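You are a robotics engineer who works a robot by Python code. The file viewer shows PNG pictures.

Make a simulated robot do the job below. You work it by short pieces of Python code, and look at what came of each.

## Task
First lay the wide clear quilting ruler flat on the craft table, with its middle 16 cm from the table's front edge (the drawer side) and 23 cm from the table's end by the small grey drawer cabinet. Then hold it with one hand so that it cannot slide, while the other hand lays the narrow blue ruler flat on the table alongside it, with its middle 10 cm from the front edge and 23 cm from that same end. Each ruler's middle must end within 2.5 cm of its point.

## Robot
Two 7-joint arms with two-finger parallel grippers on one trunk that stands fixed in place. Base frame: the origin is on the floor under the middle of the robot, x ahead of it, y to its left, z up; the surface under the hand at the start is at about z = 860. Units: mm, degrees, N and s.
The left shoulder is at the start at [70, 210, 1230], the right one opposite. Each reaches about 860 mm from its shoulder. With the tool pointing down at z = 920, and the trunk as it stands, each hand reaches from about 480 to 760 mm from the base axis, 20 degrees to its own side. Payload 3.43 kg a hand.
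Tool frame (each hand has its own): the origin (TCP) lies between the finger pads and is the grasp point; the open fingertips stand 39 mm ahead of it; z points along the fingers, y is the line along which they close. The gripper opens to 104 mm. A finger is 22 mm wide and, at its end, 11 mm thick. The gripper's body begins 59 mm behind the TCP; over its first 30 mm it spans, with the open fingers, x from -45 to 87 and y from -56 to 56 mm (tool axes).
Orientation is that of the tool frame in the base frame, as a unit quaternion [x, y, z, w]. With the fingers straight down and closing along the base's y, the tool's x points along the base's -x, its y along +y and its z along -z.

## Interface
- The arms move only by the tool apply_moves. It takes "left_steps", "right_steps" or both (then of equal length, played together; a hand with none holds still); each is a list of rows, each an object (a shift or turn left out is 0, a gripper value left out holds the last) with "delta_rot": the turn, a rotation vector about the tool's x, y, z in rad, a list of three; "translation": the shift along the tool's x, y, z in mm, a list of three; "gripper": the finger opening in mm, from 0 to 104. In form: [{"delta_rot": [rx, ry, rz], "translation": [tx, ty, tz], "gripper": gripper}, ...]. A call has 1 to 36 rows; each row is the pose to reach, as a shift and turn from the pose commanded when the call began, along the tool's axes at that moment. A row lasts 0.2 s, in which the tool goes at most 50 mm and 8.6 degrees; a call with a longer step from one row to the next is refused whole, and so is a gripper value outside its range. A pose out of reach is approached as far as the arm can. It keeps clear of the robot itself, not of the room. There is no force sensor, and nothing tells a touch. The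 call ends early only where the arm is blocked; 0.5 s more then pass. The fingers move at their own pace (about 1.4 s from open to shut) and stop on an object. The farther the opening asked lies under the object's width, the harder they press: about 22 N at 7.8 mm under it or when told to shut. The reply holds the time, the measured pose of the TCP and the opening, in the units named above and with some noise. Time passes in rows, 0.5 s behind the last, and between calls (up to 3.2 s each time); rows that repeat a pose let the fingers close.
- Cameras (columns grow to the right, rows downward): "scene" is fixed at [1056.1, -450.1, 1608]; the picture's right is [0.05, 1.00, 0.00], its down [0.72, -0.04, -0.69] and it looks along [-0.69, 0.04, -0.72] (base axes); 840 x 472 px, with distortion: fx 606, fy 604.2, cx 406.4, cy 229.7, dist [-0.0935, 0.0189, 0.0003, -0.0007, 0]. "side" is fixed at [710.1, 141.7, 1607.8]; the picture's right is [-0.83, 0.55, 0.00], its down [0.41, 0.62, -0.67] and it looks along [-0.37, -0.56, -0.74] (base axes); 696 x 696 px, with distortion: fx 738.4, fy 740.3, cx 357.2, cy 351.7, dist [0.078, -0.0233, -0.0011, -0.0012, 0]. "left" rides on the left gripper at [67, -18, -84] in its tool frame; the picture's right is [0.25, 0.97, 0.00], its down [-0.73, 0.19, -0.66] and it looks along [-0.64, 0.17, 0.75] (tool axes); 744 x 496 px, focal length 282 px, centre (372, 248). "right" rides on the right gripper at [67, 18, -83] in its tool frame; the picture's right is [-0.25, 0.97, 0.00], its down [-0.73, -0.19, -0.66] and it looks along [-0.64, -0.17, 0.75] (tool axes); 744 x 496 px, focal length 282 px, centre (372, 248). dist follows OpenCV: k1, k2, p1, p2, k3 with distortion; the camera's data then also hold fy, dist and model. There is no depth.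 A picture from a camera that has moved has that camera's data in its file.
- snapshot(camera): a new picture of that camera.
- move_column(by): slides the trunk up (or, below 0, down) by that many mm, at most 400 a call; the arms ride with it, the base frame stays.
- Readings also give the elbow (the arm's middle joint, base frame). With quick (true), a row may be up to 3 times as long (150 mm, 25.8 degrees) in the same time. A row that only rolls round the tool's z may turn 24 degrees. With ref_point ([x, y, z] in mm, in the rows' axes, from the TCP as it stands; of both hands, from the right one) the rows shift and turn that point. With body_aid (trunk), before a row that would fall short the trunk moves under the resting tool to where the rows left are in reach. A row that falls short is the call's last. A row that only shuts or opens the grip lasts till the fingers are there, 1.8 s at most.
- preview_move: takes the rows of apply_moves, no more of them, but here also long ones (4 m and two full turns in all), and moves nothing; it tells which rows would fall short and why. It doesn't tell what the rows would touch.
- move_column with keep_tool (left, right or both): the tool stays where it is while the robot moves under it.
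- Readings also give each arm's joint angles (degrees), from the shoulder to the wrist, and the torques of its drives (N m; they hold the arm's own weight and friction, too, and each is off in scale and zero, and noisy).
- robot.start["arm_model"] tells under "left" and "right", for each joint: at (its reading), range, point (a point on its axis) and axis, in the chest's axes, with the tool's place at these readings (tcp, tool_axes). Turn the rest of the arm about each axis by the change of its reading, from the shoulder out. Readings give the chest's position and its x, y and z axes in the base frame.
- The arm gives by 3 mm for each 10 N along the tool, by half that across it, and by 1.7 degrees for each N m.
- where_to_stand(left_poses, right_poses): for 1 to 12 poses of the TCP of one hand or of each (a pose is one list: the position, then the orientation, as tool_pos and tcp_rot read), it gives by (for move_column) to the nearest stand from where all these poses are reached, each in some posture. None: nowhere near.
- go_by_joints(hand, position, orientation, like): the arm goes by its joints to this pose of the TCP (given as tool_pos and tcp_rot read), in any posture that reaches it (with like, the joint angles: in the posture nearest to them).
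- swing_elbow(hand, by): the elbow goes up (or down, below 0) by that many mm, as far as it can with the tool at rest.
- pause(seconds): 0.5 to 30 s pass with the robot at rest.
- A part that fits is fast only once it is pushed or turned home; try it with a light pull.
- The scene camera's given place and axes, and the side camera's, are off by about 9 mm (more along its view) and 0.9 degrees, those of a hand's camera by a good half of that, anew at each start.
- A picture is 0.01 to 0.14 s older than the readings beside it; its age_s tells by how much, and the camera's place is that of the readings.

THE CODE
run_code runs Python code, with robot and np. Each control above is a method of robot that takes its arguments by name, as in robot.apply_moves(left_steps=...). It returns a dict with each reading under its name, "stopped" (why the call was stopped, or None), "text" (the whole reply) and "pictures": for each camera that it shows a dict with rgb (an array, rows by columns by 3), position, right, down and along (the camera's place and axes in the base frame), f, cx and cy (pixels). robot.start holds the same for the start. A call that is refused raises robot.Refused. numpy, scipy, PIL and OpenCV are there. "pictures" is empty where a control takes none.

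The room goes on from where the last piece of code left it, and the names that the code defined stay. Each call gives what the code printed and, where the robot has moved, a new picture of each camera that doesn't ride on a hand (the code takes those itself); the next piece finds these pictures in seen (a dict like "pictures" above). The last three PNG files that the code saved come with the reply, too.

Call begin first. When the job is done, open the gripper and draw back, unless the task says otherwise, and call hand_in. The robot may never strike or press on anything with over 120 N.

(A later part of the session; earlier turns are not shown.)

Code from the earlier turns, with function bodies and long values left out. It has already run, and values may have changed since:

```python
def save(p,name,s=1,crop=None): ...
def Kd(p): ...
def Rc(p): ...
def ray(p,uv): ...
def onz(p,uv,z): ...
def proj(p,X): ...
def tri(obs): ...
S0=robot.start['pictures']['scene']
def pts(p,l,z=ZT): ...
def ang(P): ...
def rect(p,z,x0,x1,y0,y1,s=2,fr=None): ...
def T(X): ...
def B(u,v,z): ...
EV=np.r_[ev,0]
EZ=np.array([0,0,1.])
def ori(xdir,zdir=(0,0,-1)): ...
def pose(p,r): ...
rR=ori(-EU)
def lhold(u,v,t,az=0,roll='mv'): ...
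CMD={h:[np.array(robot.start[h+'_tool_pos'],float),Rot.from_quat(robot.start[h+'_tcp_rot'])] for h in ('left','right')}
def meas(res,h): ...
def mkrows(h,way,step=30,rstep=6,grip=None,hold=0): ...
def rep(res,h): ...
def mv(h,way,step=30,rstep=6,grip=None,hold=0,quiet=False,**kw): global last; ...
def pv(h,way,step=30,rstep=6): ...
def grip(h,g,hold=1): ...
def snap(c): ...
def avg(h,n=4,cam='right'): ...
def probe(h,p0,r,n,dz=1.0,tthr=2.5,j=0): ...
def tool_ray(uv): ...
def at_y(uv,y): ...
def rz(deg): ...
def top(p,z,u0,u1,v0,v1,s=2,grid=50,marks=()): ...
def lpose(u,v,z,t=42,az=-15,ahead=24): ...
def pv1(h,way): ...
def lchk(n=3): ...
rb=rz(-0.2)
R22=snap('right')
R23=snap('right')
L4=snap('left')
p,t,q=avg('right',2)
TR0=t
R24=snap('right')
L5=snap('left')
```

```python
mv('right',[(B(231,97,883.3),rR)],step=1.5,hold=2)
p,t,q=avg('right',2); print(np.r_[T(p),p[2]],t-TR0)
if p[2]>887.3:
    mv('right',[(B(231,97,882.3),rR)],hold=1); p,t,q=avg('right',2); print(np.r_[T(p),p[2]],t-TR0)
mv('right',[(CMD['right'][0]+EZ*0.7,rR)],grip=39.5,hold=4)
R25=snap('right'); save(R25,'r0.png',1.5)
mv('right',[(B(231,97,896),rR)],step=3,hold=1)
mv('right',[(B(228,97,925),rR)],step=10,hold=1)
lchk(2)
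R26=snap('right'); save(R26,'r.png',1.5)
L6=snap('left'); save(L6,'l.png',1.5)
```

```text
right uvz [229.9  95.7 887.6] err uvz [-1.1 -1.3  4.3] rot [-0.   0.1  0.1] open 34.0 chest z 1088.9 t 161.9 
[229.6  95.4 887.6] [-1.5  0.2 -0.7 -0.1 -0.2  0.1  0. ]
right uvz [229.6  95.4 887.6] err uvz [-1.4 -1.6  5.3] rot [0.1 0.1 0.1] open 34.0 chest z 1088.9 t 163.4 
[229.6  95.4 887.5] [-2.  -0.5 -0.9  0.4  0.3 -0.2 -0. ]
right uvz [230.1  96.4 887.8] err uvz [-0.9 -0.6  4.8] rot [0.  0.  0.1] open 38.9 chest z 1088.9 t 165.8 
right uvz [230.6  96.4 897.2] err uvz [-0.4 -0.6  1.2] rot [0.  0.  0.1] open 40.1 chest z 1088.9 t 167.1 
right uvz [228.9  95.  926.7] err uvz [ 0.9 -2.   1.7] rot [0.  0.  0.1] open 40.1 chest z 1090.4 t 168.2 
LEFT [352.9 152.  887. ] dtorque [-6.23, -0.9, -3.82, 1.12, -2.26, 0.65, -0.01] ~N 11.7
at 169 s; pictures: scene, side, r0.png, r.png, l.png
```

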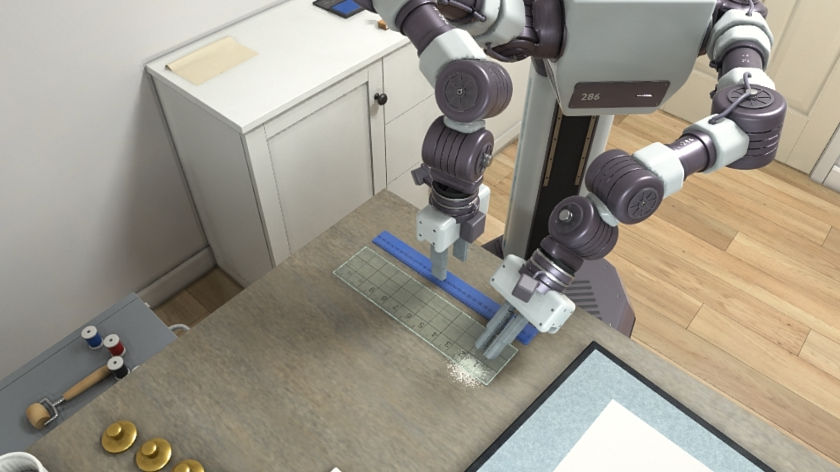

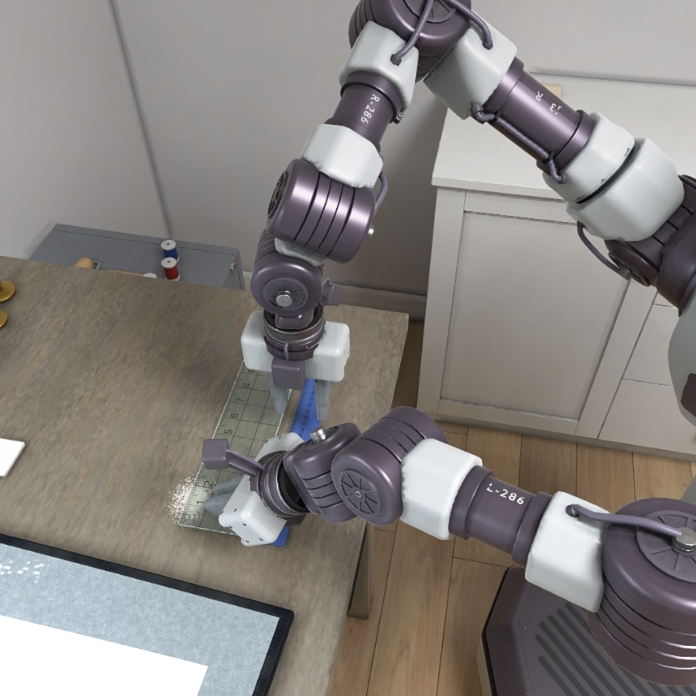

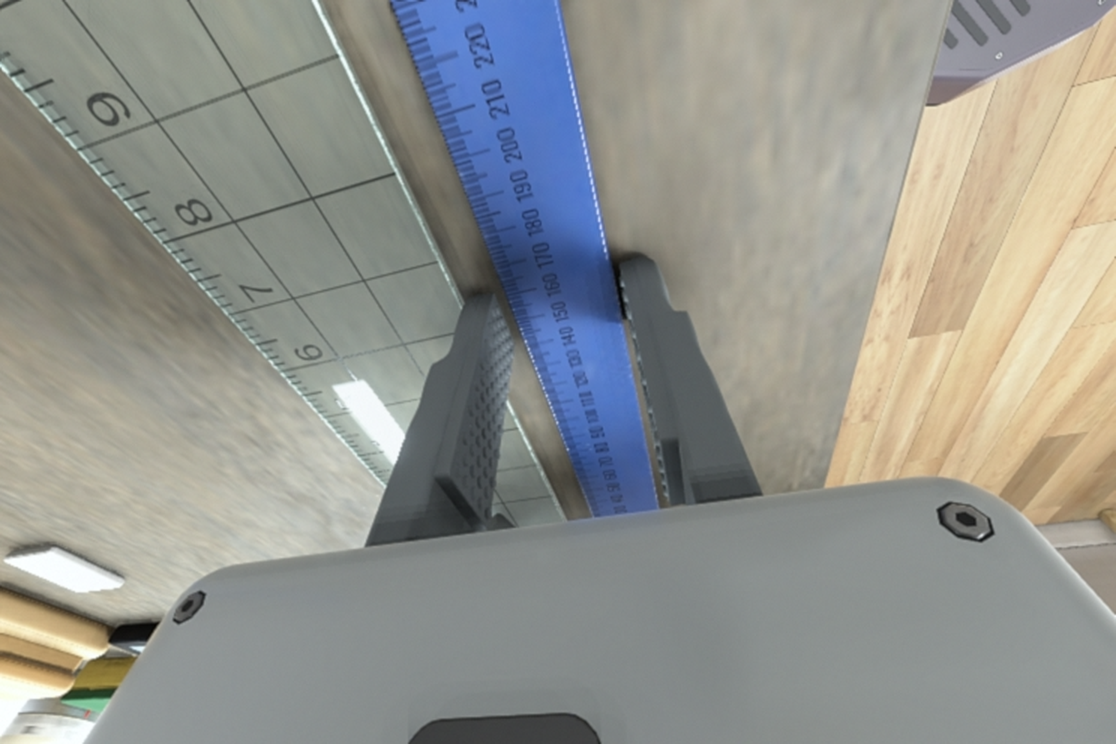

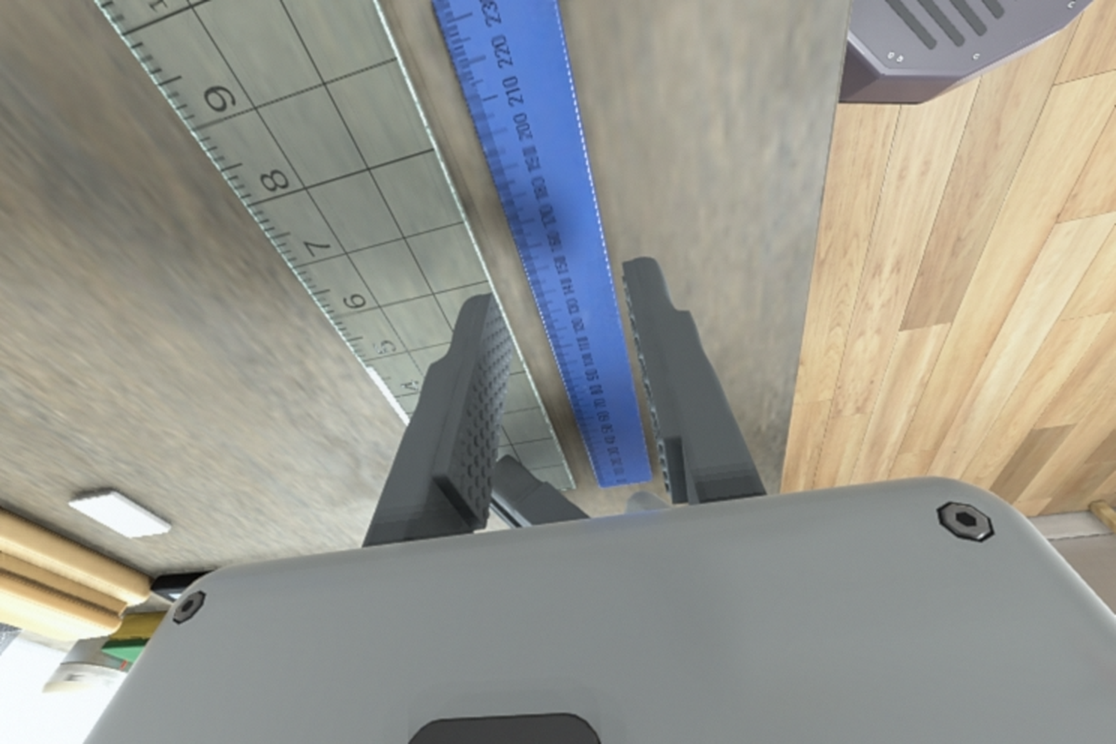

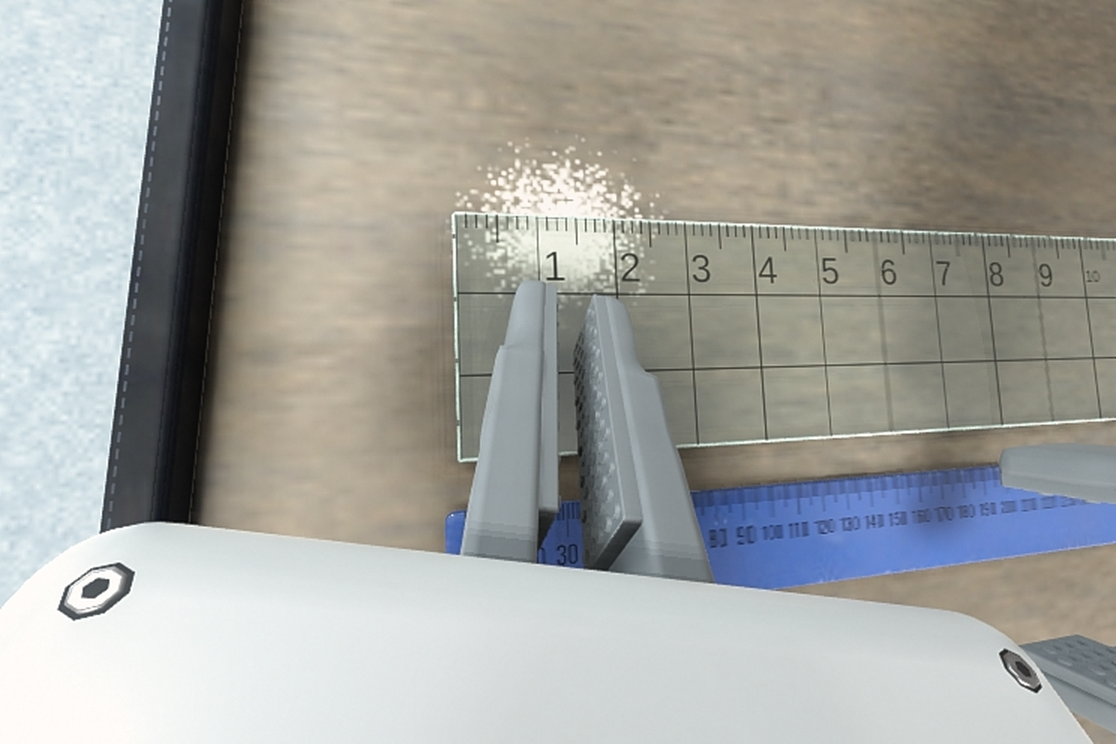

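```python
mv('right',[(B(170,100,960),rR),(B(70,125,1030),rR)],step=22,grip=104,hold=2)
lchk(2)
R27=snap('right'); top(R27,857,-20,420,-20,240,2.5).save('t1.png'); save(R27,'r.png',1.5)
```

```text
right uvz [  70.2  123.3 1033.7] err uvz [ 0.2 -1.7  3.7] rot [-0.2  0.3  0.2] open 103.9 chest z 1090.4 t 171.6 
LEFT [352.9 152.1 887. ] dtorque [-5.94, -1.18, -3.84, 1.26, -2.31, 0.66, 0.02] ~N 11.2
at 173 s; pictures: scene, side, t1.png, r.png
```

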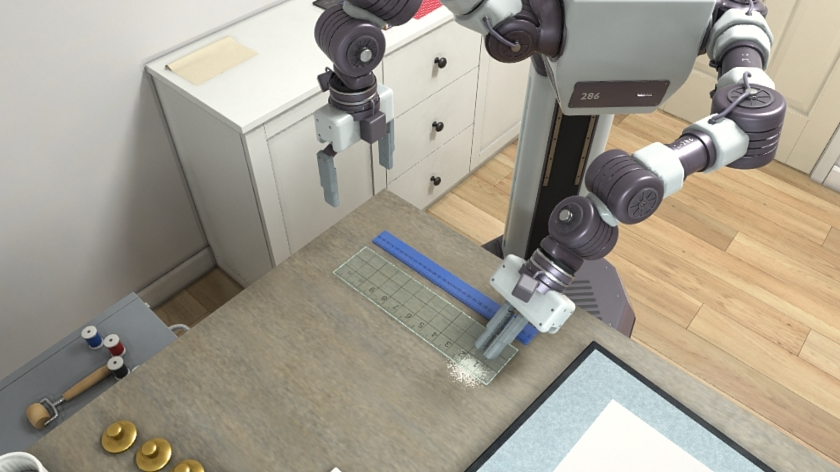

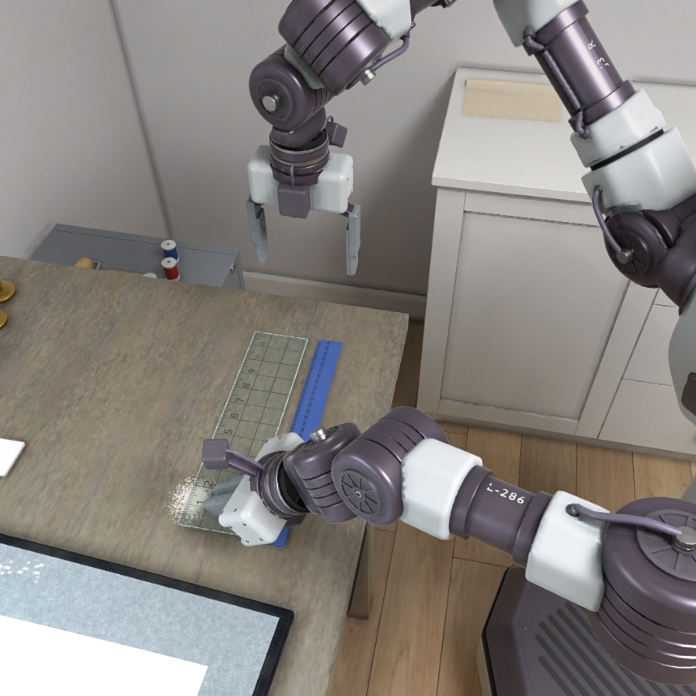

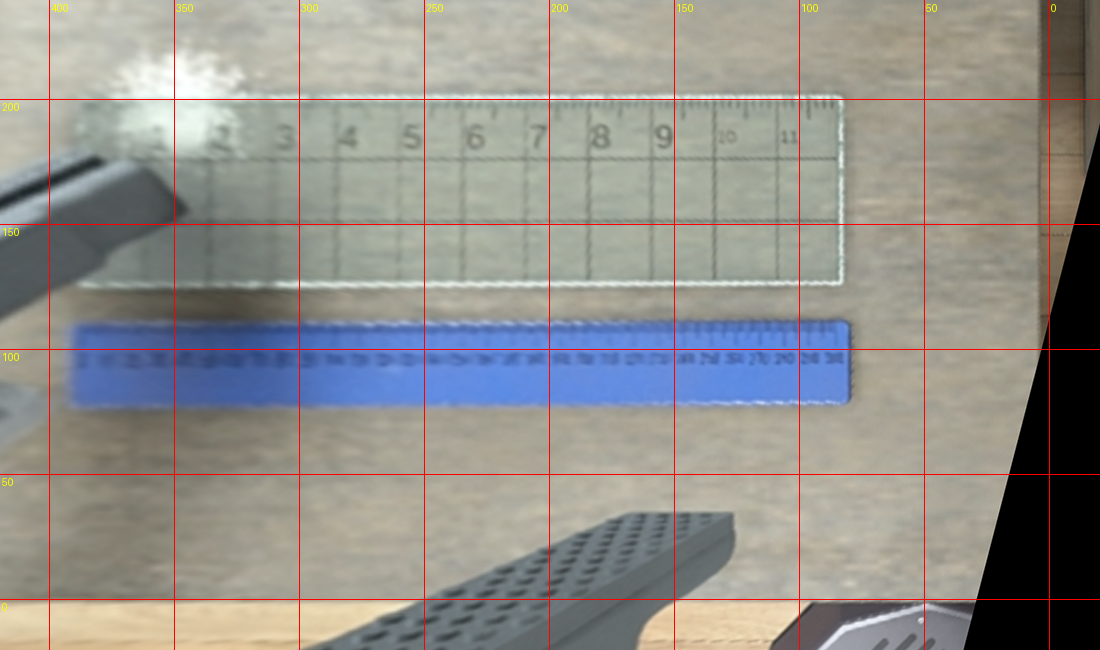

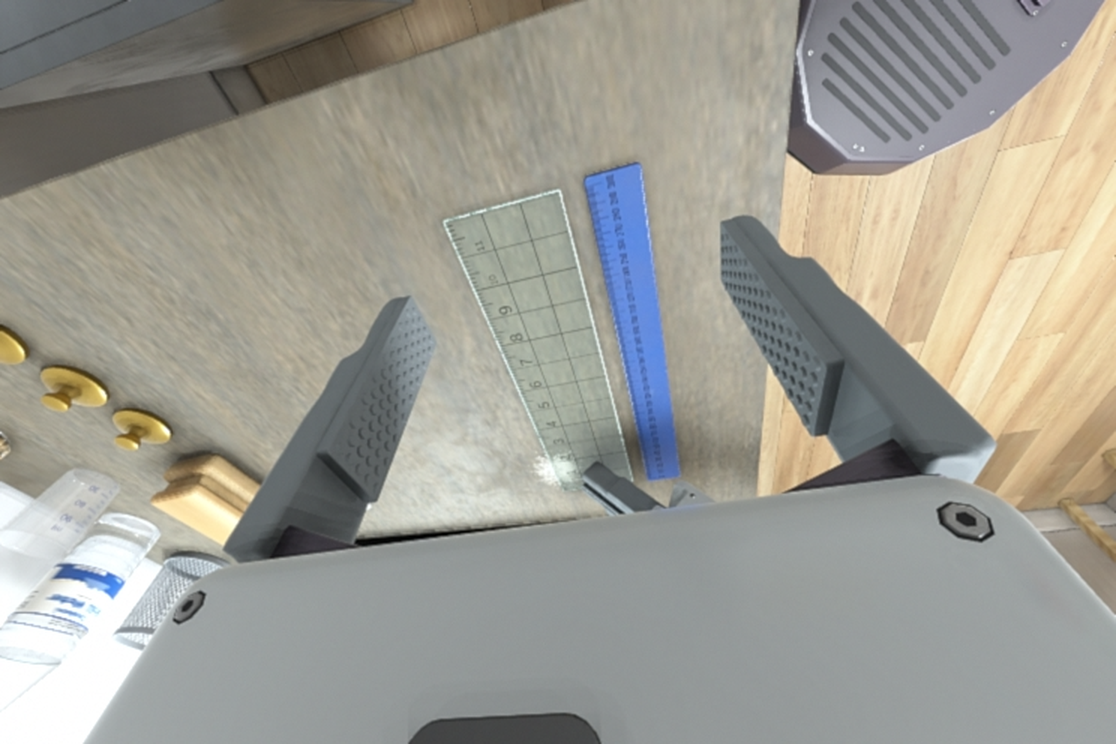

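```python
mv('left',[(CMD['left'][0]+EZ*12,None)],step=3,hold=1)
mv('left',[(CMD['left'][0]+EZ*35-EV*10,None)],step=12)
mv('left',[lpose(375,-40,1020,45,-12,21)],step=25,grip=104,hold=2)
robot.pause(seconds=3)
R28=snap('right'); top(R28,857,-20,420,-20,240,2.5).save('t1.png')
Sf=snap('scene'); Df=snap('side')
top(Sf,862,-20,420,-20,240,2.5).save('t2.png')
d=np.abs(Sf['rgb'].astype(int)-S0['rgb'].astype(int)).max(2)
save(np.clip(d*3,0,255).astype(np.uint8),'diff.png',1.3)
```

```text
left uvz [354.1 153.1 892.8] err uvz [ 0.7 -0.   1.1] rot [-0.1  0.1 -0.1] open 9.1 chest z 1090.9 t 173.9 
left uvz [353.6 142.6 926.6] err uvz [ 0.1 -0.5 -0.1] rot [-0.1  0.1 -0.1] open 9.1 chest z 1090.9 t 175.1 
left uvz [ 377.1  -47.4 1042.3] err uvz [ 0.6 -0.5 -0.3] rot [-0.2  0.2 -0.2] open 104.0 chest z 1091.6 t 177.6
at 181 s; pictures: scene, side, t1.png, t2.png, diff.png
```

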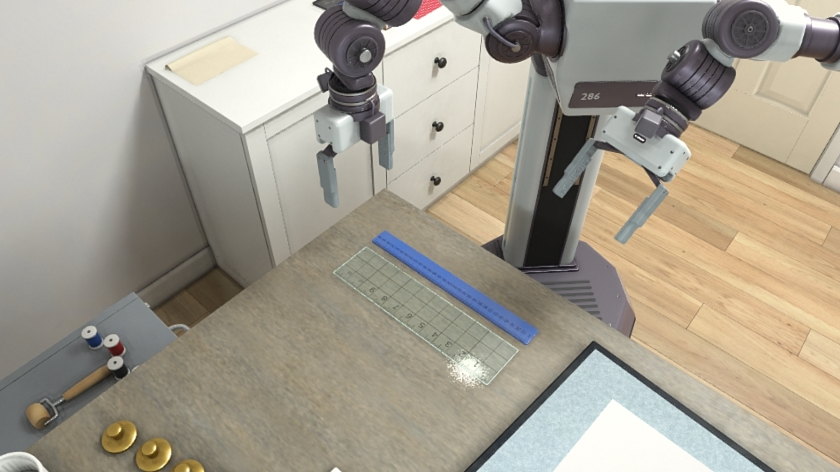

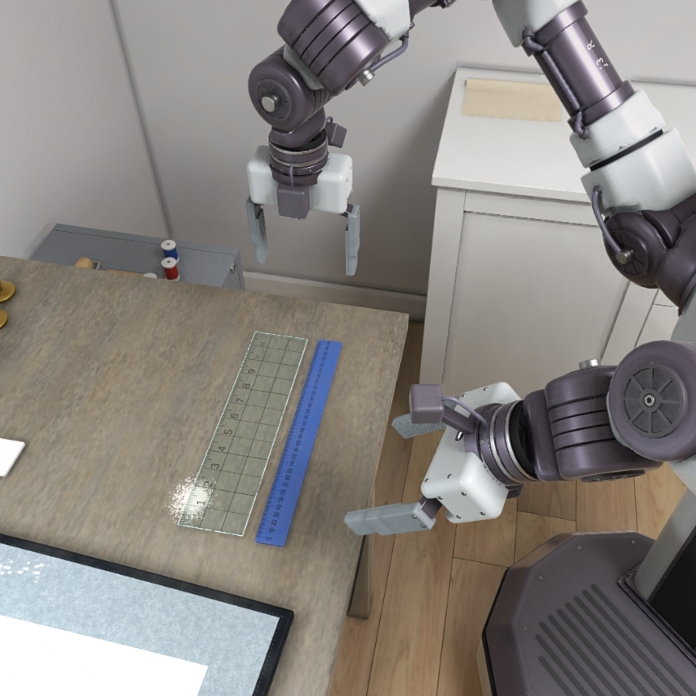

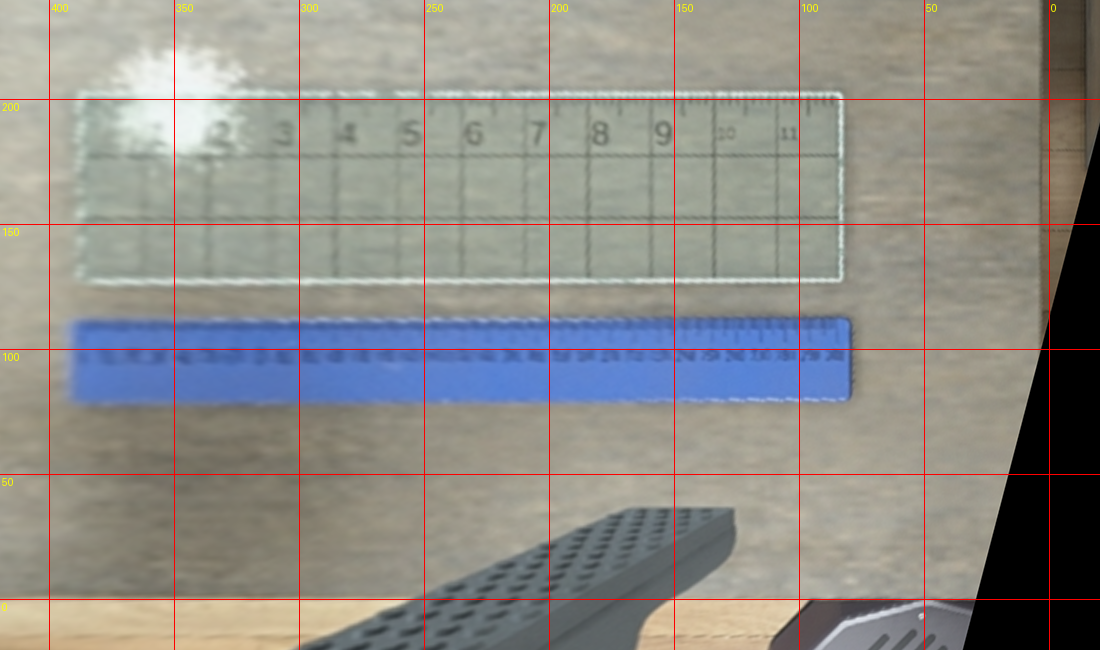

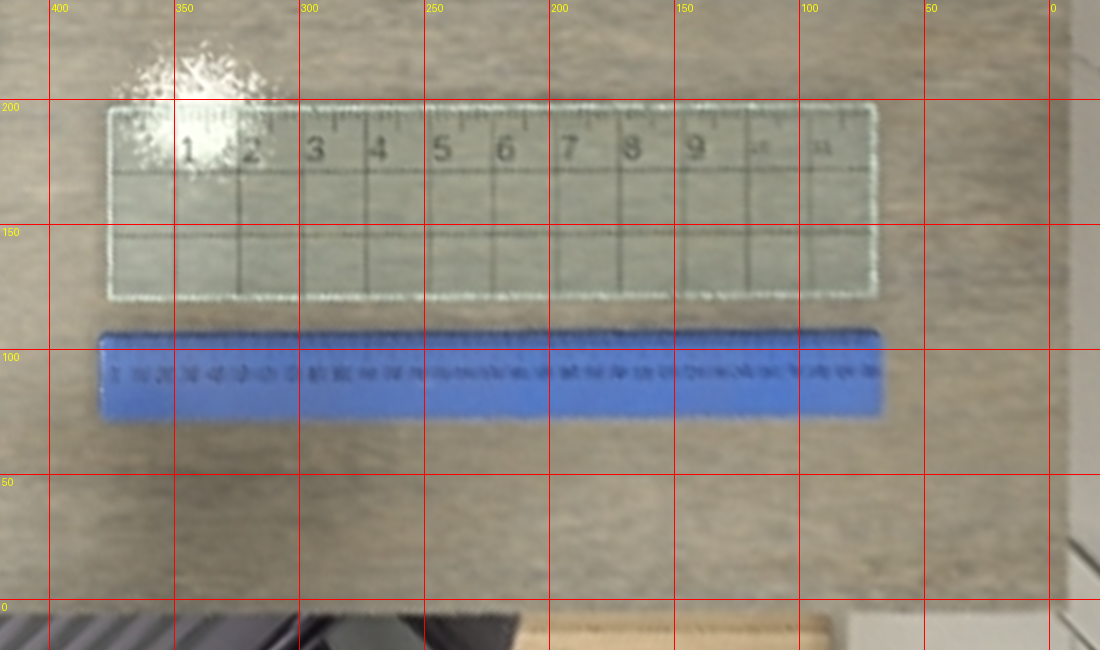

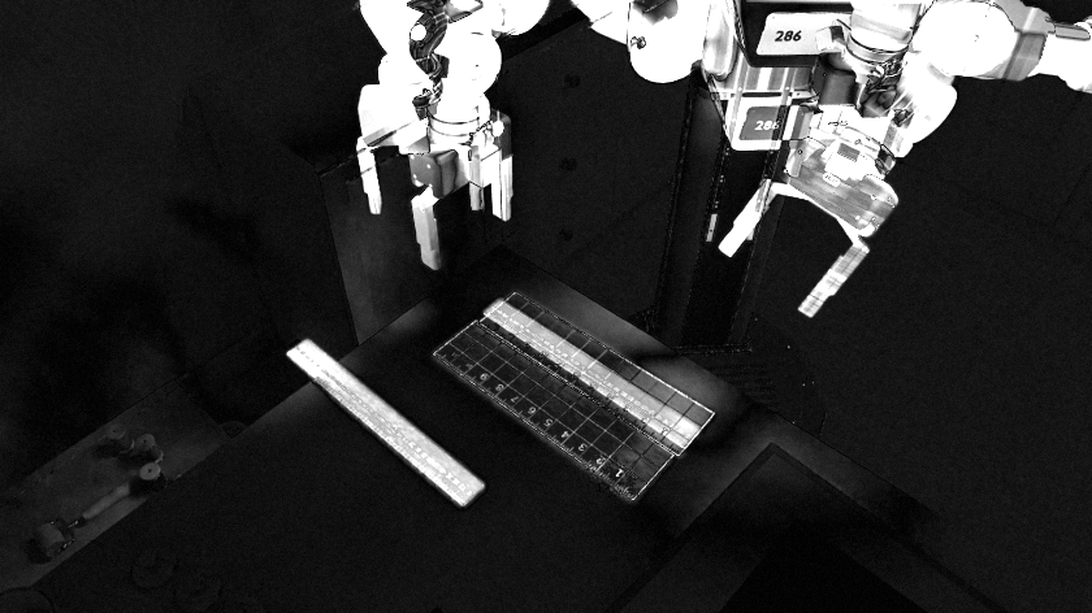

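Request:
hand_in()

```text
Handed in.
```

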